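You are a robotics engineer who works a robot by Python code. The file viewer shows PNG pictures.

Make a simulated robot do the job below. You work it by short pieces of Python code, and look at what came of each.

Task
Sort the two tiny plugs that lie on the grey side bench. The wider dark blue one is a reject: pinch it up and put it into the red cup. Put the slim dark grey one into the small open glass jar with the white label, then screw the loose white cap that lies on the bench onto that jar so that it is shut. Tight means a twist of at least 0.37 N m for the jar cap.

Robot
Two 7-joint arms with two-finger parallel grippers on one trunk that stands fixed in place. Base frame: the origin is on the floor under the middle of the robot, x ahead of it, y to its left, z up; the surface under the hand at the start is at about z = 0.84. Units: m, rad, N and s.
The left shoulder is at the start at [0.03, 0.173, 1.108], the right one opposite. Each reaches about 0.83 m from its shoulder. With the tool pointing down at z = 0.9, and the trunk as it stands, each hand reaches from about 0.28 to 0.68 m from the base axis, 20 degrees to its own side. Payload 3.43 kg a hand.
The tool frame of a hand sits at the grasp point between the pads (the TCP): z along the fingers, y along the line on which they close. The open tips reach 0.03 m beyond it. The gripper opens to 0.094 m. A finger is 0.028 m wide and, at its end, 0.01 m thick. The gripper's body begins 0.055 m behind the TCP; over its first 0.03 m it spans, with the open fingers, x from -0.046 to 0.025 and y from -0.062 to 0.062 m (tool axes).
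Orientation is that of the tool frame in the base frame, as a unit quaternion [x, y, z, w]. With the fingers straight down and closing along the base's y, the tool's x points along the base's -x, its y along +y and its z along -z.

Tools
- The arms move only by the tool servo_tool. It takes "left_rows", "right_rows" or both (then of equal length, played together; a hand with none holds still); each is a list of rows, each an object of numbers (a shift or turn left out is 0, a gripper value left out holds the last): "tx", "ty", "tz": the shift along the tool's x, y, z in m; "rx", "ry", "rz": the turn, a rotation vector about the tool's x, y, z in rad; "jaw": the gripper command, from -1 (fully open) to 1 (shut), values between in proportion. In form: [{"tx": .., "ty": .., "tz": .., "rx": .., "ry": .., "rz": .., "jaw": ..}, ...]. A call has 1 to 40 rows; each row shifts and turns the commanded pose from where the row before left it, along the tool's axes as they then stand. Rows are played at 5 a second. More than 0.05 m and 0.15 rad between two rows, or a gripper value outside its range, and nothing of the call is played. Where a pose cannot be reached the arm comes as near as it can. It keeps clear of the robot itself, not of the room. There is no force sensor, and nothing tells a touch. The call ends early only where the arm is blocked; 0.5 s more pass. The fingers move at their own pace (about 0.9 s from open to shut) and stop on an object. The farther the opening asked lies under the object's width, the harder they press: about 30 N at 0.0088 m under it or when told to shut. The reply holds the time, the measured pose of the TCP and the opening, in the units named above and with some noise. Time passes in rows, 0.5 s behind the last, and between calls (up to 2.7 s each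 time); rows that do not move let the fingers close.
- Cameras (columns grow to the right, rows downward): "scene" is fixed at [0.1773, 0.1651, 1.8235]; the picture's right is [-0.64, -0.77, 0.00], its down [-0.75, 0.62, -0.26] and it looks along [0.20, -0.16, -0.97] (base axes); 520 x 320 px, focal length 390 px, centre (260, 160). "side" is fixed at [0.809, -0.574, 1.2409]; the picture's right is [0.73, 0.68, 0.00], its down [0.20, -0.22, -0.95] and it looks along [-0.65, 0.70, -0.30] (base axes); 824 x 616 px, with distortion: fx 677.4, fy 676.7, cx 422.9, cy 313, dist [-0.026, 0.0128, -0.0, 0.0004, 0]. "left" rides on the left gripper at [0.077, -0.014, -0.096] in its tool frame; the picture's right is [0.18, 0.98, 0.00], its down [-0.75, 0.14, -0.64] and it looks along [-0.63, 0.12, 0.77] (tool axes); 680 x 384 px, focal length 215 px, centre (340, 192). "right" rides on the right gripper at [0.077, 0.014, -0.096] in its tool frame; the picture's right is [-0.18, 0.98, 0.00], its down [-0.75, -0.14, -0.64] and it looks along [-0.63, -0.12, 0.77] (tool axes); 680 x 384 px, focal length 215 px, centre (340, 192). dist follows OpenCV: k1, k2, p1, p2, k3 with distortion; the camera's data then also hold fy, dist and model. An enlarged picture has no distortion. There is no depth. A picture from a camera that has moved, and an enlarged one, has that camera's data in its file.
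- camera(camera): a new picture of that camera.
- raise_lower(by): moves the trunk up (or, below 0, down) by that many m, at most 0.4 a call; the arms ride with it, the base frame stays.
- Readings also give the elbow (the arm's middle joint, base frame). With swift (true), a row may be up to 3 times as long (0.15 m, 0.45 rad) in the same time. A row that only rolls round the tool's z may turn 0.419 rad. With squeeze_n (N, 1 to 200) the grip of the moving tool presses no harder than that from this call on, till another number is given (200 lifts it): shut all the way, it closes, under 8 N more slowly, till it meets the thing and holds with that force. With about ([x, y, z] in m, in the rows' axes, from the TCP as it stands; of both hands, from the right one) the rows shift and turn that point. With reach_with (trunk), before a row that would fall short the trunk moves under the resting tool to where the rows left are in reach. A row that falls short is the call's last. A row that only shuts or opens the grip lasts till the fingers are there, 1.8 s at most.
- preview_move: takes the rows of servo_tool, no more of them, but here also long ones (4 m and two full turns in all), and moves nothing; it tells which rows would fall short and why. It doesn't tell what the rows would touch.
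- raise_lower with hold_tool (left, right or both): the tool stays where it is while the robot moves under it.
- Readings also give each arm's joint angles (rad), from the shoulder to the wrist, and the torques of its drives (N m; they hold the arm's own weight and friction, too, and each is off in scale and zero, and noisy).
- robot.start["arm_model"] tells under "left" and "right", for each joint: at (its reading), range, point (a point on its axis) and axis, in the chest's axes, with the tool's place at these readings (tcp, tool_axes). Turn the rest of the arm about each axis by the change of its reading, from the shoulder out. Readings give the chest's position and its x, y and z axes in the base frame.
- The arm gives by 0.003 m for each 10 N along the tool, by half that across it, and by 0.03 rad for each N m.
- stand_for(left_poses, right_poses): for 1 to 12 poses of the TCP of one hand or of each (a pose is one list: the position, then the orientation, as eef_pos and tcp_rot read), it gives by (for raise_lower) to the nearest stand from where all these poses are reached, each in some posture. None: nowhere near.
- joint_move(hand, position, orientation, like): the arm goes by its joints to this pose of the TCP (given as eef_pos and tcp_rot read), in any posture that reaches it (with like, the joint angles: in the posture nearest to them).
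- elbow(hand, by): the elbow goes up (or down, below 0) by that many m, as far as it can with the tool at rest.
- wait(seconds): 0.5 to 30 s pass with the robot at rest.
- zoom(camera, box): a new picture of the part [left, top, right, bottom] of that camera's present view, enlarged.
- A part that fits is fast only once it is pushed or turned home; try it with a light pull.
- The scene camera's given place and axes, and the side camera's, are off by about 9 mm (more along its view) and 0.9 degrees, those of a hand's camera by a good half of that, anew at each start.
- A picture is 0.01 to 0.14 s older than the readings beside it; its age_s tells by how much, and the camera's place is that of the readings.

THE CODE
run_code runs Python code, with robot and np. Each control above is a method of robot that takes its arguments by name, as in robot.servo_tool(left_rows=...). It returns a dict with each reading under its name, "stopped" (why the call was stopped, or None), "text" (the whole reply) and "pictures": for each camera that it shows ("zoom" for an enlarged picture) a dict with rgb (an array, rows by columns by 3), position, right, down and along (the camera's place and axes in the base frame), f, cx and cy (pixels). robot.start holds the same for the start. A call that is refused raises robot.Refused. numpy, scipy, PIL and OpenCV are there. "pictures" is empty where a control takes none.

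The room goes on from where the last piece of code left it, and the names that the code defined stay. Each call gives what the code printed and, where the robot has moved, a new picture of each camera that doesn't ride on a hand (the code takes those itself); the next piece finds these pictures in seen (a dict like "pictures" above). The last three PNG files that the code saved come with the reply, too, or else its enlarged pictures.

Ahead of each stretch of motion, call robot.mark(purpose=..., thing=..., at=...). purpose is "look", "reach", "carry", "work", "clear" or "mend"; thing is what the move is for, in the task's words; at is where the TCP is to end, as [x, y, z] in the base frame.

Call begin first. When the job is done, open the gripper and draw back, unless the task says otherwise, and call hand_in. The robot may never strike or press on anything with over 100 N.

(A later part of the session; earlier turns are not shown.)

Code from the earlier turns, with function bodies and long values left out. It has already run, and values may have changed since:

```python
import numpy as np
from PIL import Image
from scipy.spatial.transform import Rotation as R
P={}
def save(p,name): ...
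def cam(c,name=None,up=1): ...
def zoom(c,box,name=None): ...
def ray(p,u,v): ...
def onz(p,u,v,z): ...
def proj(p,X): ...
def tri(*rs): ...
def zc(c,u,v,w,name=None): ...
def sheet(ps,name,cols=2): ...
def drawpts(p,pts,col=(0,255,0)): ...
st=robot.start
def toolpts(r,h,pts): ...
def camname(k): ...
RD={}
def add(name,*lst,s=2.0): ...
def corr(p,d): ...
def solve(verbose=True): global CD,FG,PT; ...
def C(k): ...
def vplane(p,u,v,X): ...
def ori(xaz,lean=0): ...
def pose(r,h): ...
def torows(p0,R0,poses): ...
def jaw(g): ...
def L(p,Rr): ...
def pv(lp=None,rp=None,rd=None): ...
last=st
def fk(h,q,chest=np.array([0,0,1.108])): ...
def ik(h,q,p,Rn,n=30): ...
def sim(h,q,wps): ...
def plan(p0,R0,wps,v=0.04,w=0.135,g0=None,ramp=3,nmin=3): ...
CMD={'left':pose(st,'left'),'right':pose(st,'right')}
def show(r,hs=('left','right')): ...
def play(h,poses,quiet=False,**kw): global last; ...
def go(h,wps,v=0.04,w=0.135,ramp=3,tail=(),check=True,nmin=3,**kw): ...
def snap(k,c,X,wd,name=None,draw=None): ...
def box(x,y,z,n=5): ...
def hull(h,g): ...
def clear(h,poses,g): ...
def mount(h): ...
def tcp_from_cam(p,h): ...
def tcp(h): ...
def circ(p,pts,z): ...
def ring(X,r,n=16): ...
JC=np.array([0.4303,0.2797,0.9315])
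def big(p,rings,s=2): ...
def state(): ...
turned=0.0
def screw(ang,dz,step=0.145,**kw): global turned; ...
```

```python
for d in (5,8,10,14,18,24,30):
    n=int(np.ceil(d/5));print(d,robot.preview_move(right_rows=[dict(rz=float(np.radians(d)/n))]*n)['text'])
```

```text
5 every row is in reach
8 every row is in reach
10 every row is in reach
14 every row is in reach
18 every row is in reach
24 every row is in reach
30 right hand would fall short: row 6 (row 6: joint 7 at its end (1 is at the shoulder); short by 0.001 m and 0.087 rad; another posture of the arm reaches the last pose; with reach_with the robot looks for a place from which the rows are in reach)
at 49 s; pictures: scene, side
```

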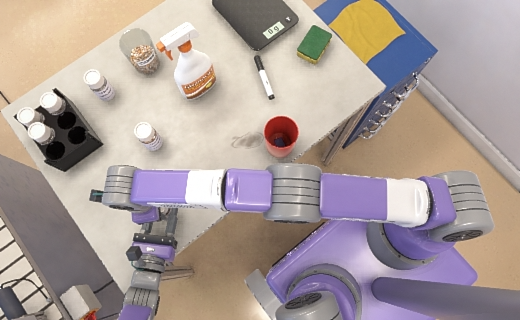

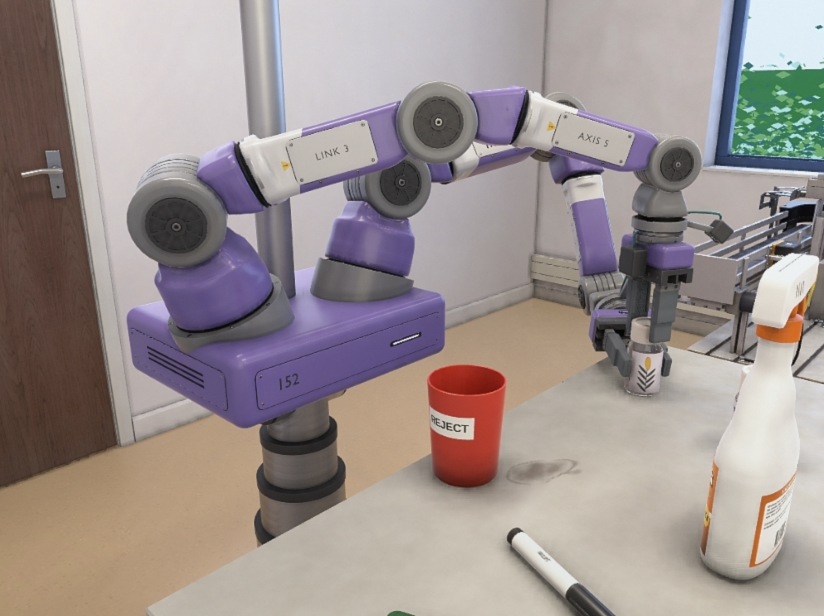

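```python
for ang in (6,5,5):
    a,b=screw(np.radians(ang),0.0,step=0.06)
    print(last['right_joint angles'],last['right_elbow'])
    if last['right_joint torques'][6]>0.52: break
snap('r22','right',JC,260);snap('l22','left',JC,230);P['d22']=zc('side',647,345,140);RD['d22']=last
sheet([P[k] for k in ['r22','l22','d22']],'a.png')
```

```text
turned 346 t 49.9
R [0.4297 0.2796 0.9522] err [-0.0015 -0.001   0.0031] [ 0.0043  0.0037 -0.0192] gap 0.0422 q7 2.991 tq [-4.35, -14.82, -1.31, -4.26, 0.19, -0.41, 0.38]
L [0.4196 0.2897 0.8844] [-0.0008  0.002  -0.0148] gap 0.0451 tq [-3.51, -13.6, 3.37, 1.28, -0.08, 1.52, 0.11]
[-0.942, 1.435, -0.328, 0.693, 0.105, 1.293, 2.991] [0.2288, 0.0618, 1.2026]
turned 351 t 50.6
R [0.43   0.2793 0.9517] err [-0.0012 -0.0013  0.0026] [ 0.0021  0.0019 -0.024 ] gap 0.0422 q7 3.014 tq [-3.86, -15.39, -1.8, -3.57, 0.19, -0.49, 0.44]
L [0.4194 0.2896 0.885 ] [-0.0003  0.0016 -0.0208] gap 0.0451 tq [-2.5, -13.38, 3.76, 1.13, 0.17, 1.56, 0.08]
[-0.993, 1.454, -0.492, 0.7, 0.276, 1.3, 3.014] [0.2195, 0.0704, 1.204]
turned 356 t 51.2
R [0.4305 0.2805 0.9521] err [-0.0007 -0.0001  0.003 ] [ 0.0019  0.0008 -0.0277] gap 0.0422 q7 2.988 tq [-4.68, -14.92, -2.8, -3.91, 0.44, -0.46, 0.62]
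L [0.4193 0.2903 0.8841] [-0.0008  0.0022 -0.0217] gap 0.0451 tq [-3.01, -13.68, 3.47, 1.12, 0.29, 1.41, 0.12]
[-1.08, 1.522, -0.815, 0.696, 0.616, 1.353, 2.988] [0.2027, 0.0862, 1.1916]
at 51 s; pictures: scene, side, a.png
```

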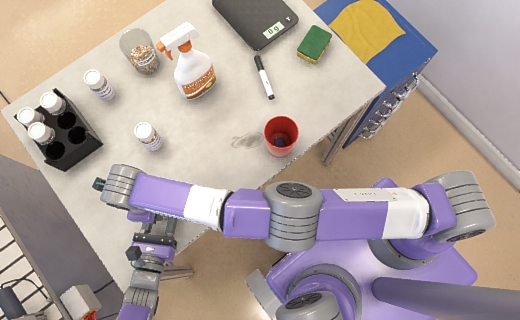

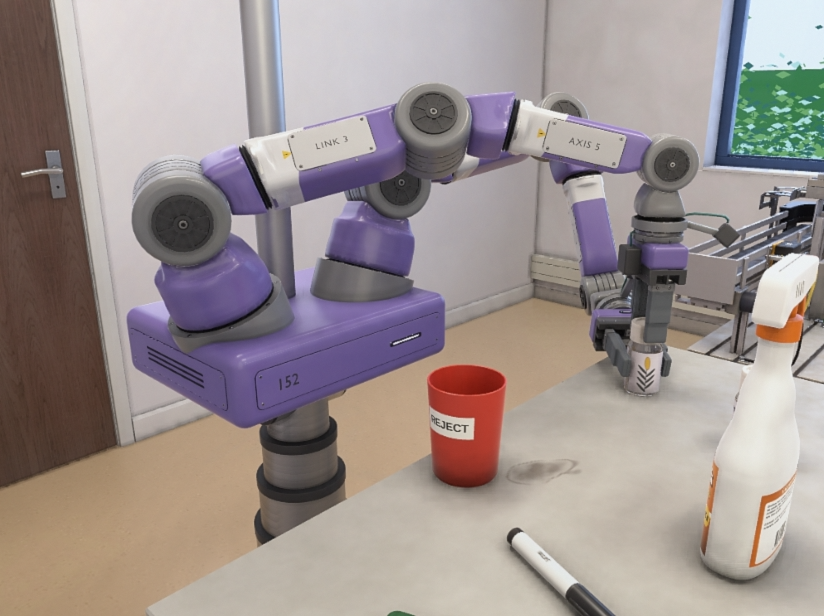

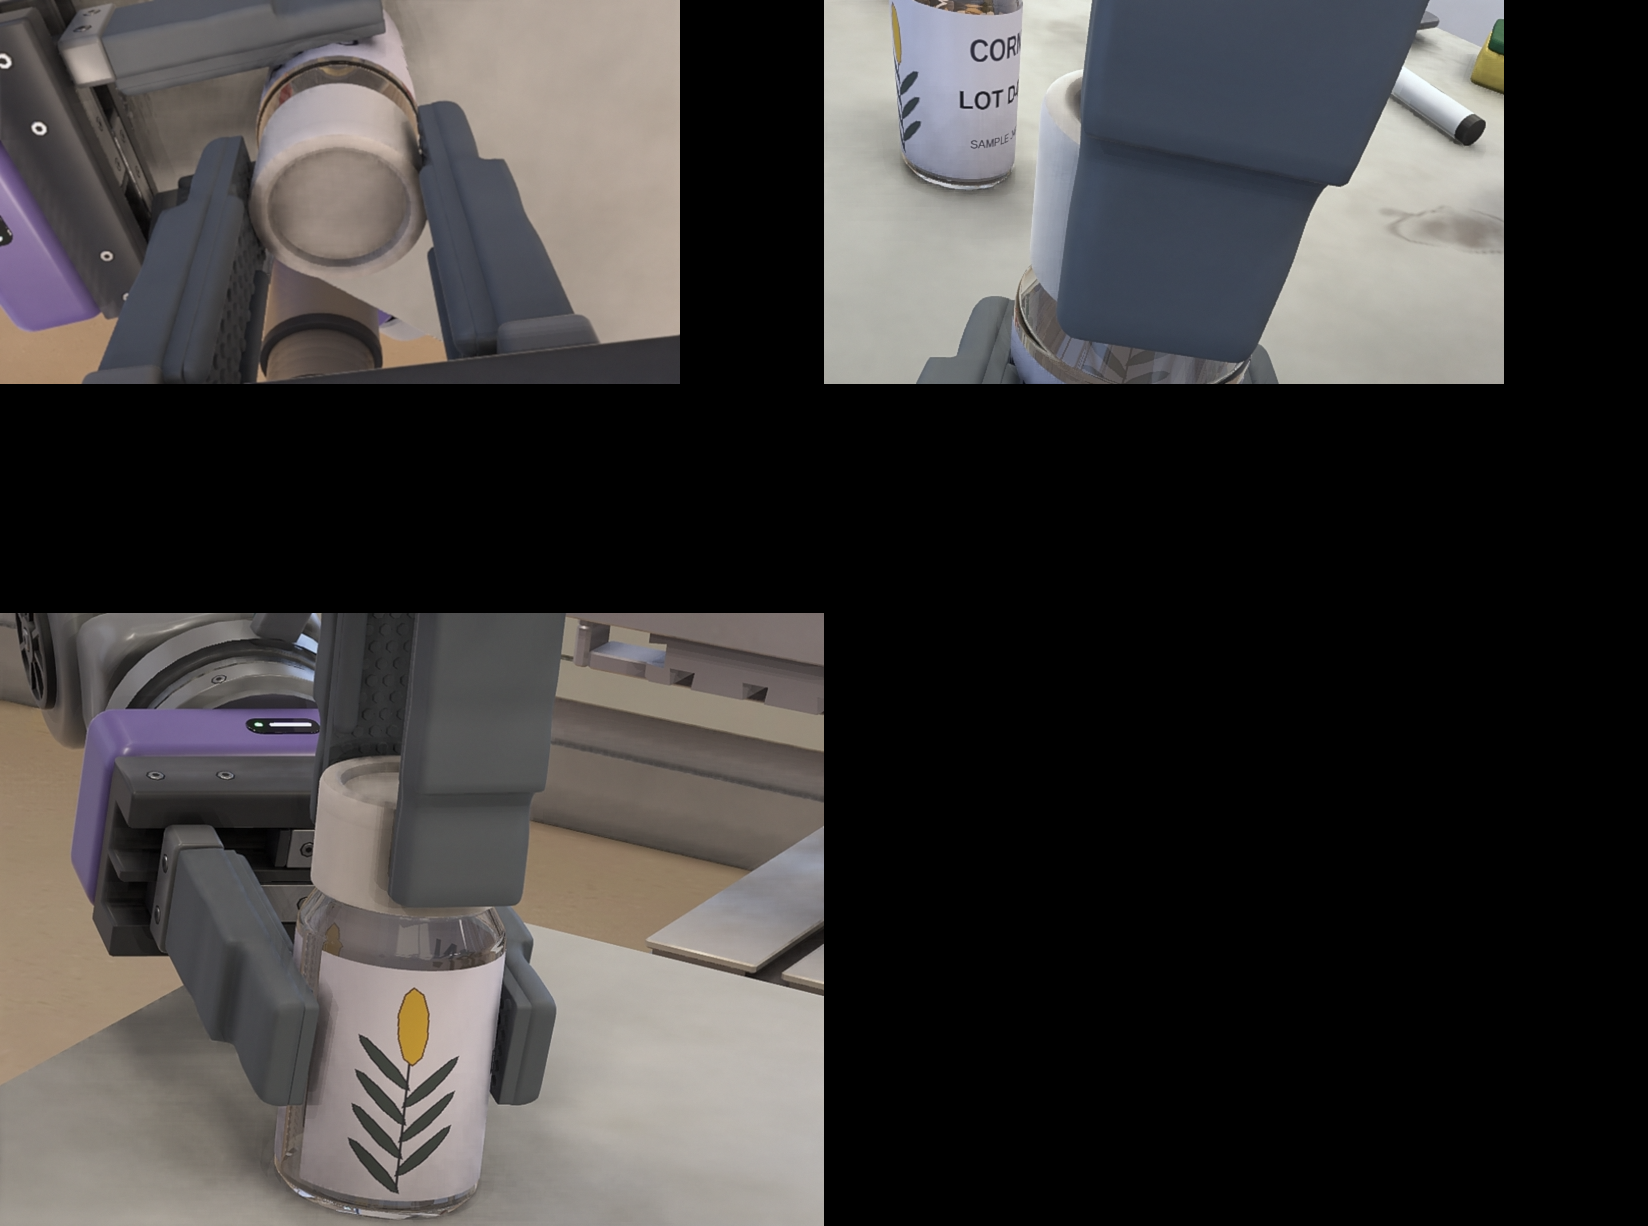

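```python
p,Rn=CMD['right']
end=np.array([0.39,0.07,1.07]);Re=Rn*R.from_rotvec([0,0,-0.6])
poses=[(p,Rn,jaw(0.058))]+plan(p,Rn,[(p+[-0.001,-0.002,0.042],Rn*R.from_rotvec([0,0,-0.06])),(p+[-0.012,-0.06,0.085],Rn*R.from_rotvec([0,0,-0.25])),(end,Re)],0.035,ramp=3)
print(clear('right',poses[3:],0.058));t=robot.preview_move(right_rows=torows(*CMD['right'],poses))['text'];print(t)
for q in poses: print(q[0])
if 'every row' in t:
    robot.mark(purpose='clear',thing='white cap on the jar',at=[float(v) for v in end])
    r=play('right',poses[:1]+[(p,Rn)]+poses[1:])
    snap('l23','left',JC+[0,0,-0.01],260);P['d23']=zc('side',647,355,140);RD['d23']=last
    sheet([P[k] for k in ['l23','d23']],'a.png')
```

```text
{'jar': (0.0505, 0), 'corn': (0.1291, 0), 'cup': (0.1145, 7), 'spray': (0.1706, 7), 'cap': (0.167, 3), 'table': (0.143, 0)}
every row is in reach
[0.4312 0.2806 0.9491]
[0.4311 0.2805 0.9602]
[0.4306 0.2794 0.9828]
[0.4271 0.2637 1.0115]
[0.4217 0.2337 1.0285]
[0.4156 0.2019 1.0415]
[0.4094 0.1694 1.053 ]
[0.4029 0.1363 1.0621]
[0.3965 0.1031 1.068 ]
[0.3921 0.0809 1.0698]
[0.39 0.07 1.07]
12 rows
t 54.5 stopped None
right [0.388  0.0707 1.0686] err [-0.002   0.0007 -0.0014] [ 0.0084 -0.0009 -0.0025] gap 0.0585 
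  q [-1.286, 0.805, -0.906, 1.698, 0.344, 1.087, 2.089] tq [-4.72, -11.2, -3.03, -5.15, -0.04, -0.09, -0.01] elbow [0.1252, -0.032, 1.3809]
chest [-0.0005, 0.0011, 1.1082]
at 55 s; pictures: scene, side, a.png
```

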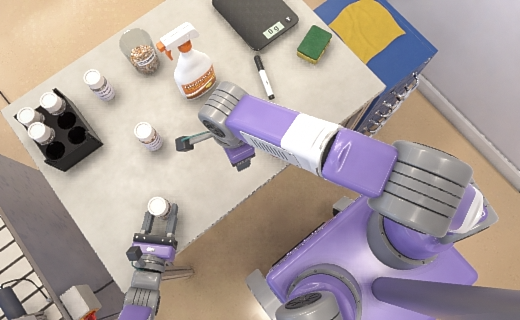

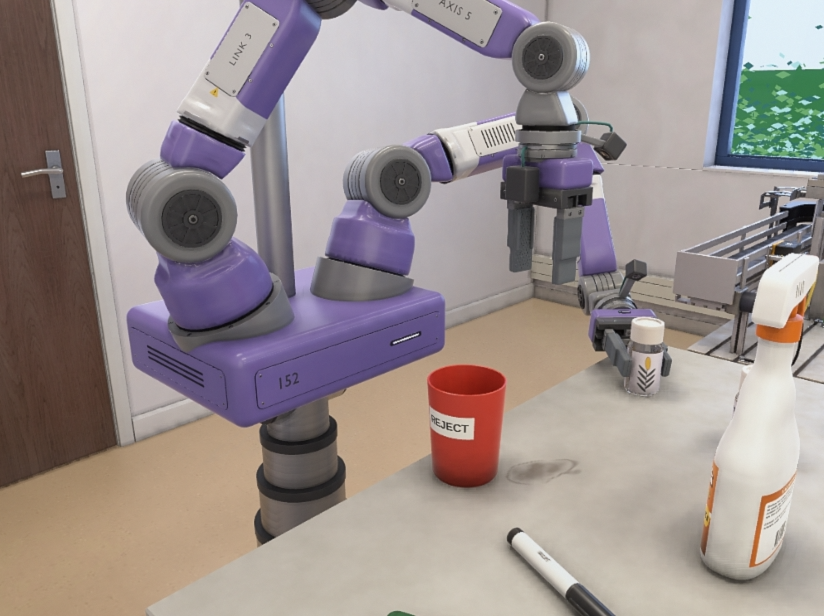

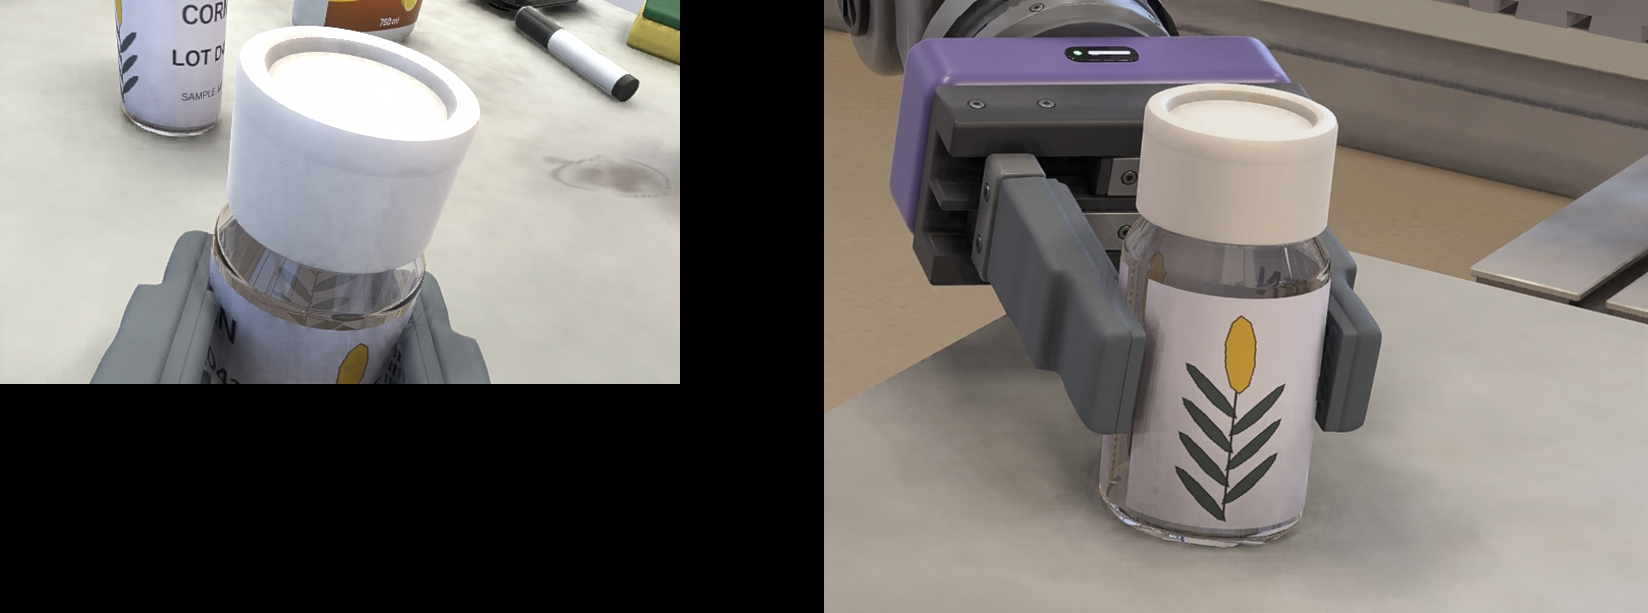

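```python
p,Rn=CMD['left'];bk=-Rn.apply([0,0,1])
end=p+bk*0.075+[0,0,0.085]
poses=[(p,Rn,jaw(0.085)),(p,Rn)]+plan(p,Rn,[(p+bk*0.04+[0,0,0.02],Rn),(end,Rn)],0.03,ramp=2)
print(clear('left',poses,0.085));t=robot.preview_move(left_rows=torows(*CMD['left'],poses))['text'];print(t)
if 'every row' in t:
    robot.mark(purpose='clear',thing='capped glass jar',at=[float(v) for v in end])
    r=play('left',poses)
    snap('l24','left',JC+[0,0,-0.04],200);P['d24']=zc('side',647,358,140);RD['d24']=last
    snap('r24','right',JC+[0,0,-0.04],140);P['s24']=zc('scene',281,135,86)
    sheet([P[k] for k in ['l24','d24','r24','s24']],'a.png')
    cam('right','b.png',1.5)
```

```text
{'jar': (0.0175, 0), 'corn': (0.1393, 0), 'cup': (0.2474, 0), 'spray': (0.2943, 0), 'cap': (0.1439, 0), 'table': (0.0085, 0)}
every row is in reach
8 rows
t 57.1 stopped None
left [0.3664 0.3426 0.9816] err [-0.0011 -0.0011  0.0008] [-0.002   0.0043 -0.0055] gap 0.0849 
  q [1.307, 0.559, 0.337, 2.065, 1.103, 1.157, 0.36] tq [-1.89, -12.65, 2.58, -0.88, 0.29, 1.13, 0.0] elbow [0.0943, 0.4361, 1.2837]
chest [-0.0005, 0.0009, 1.1082]
at 57 s; pictures: scene, side, a.png, b.png
```

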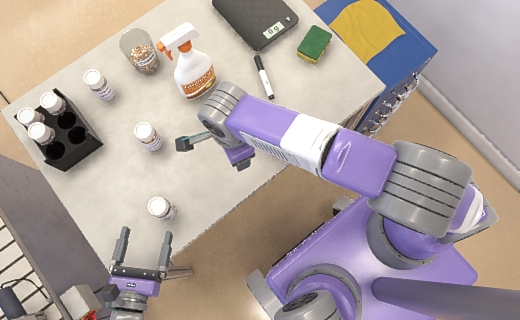

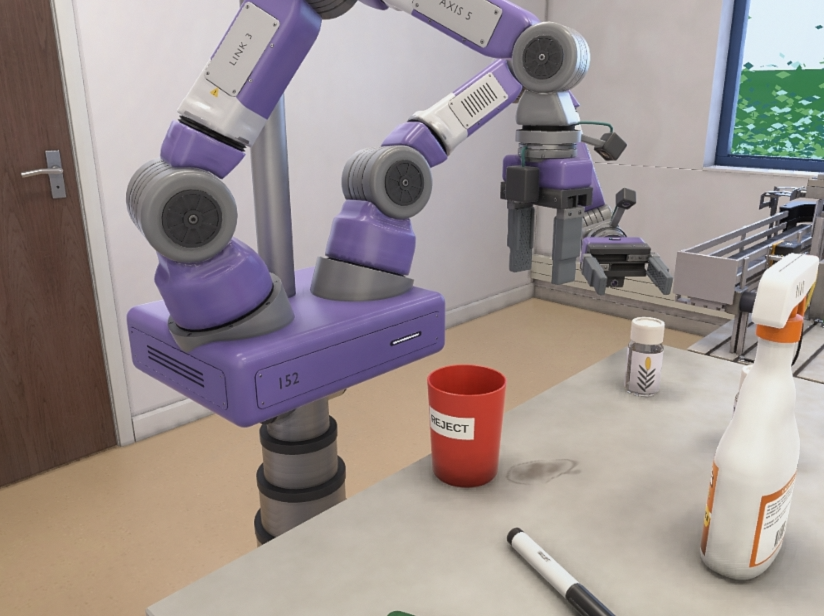

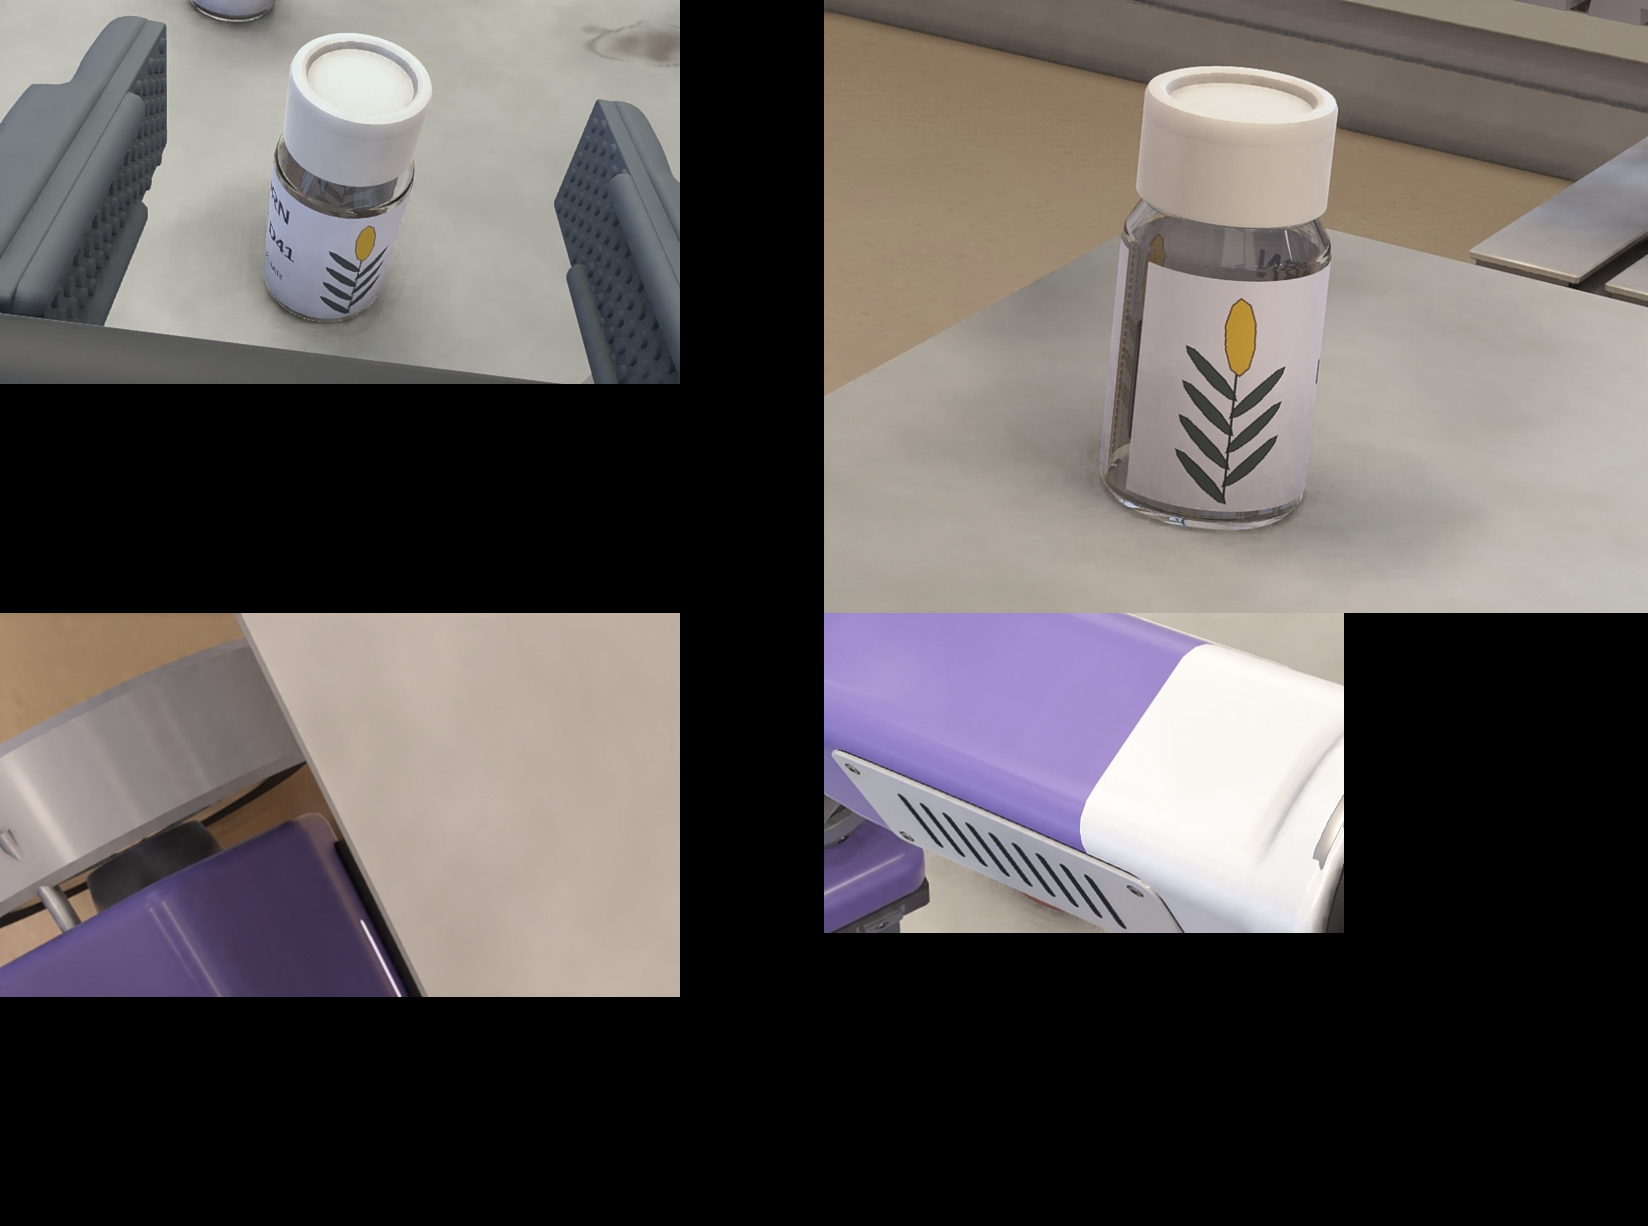

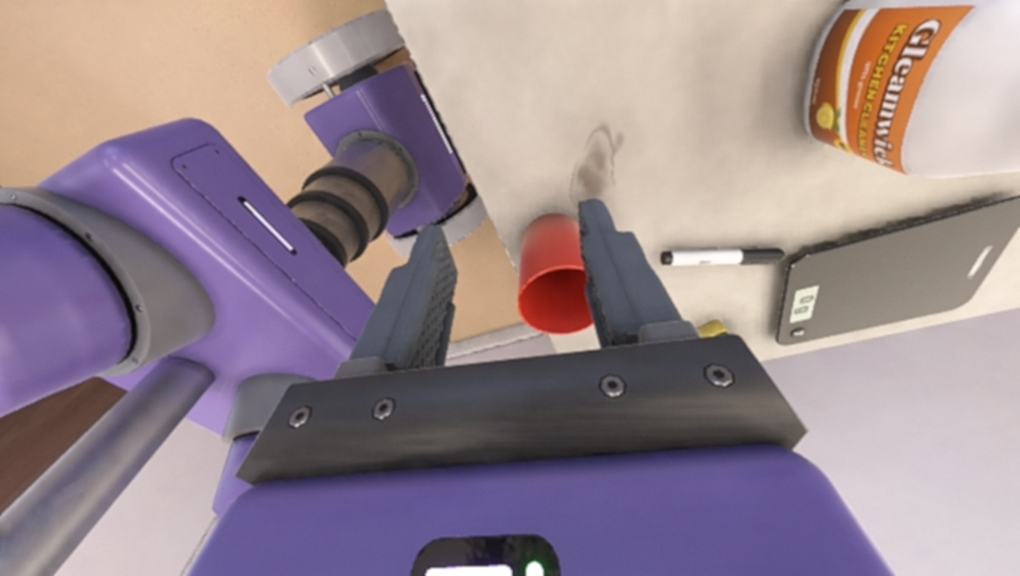

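```python
q=zc('side',467,425,200);a=P['d_cup']['rgb'].astype(float);b=q['rgb'].astype(float)
def red(a):
    m=(a[...,0]>1.8*a[...,1])&(a[...,0]>70);y,x=np.nonzero(m);return x.mean(),y.mean()
d=np.array(red(b))-red(a);print('cup shift px',d,'mm',d*0.75/q['f']*1000)
n=cam('side')['rgb'].astype(float);o=st['pictures']['side']['rgb'].astype(float)
Image.fromarray(np.clip(np.abs(n-o)*3,0,255).astype(np.uint8)).save('a.png')
```

```text
cup shift px [-1.7378  0.1929] mm [-0.4729  0.0525]
at 57 s; pictures: a.png
```

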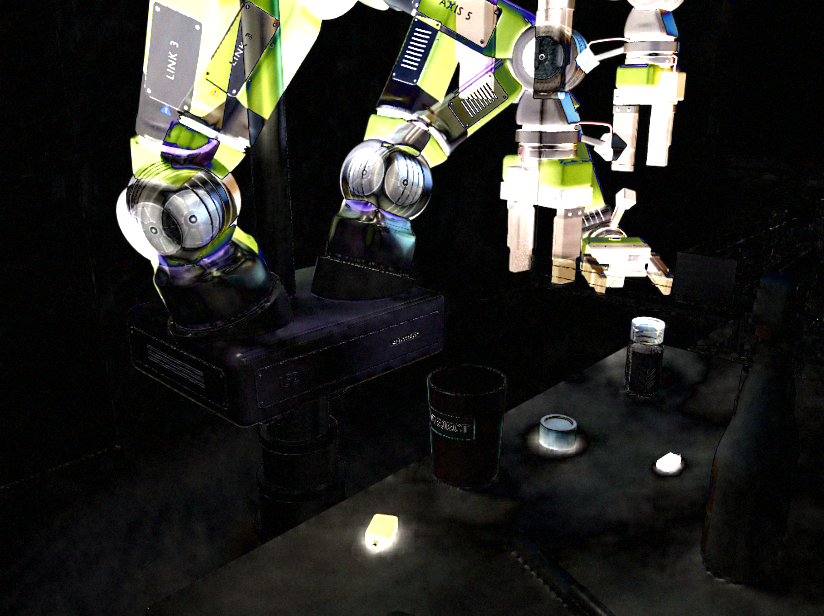

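Request:
hand_in()

```text
Handed in.
```

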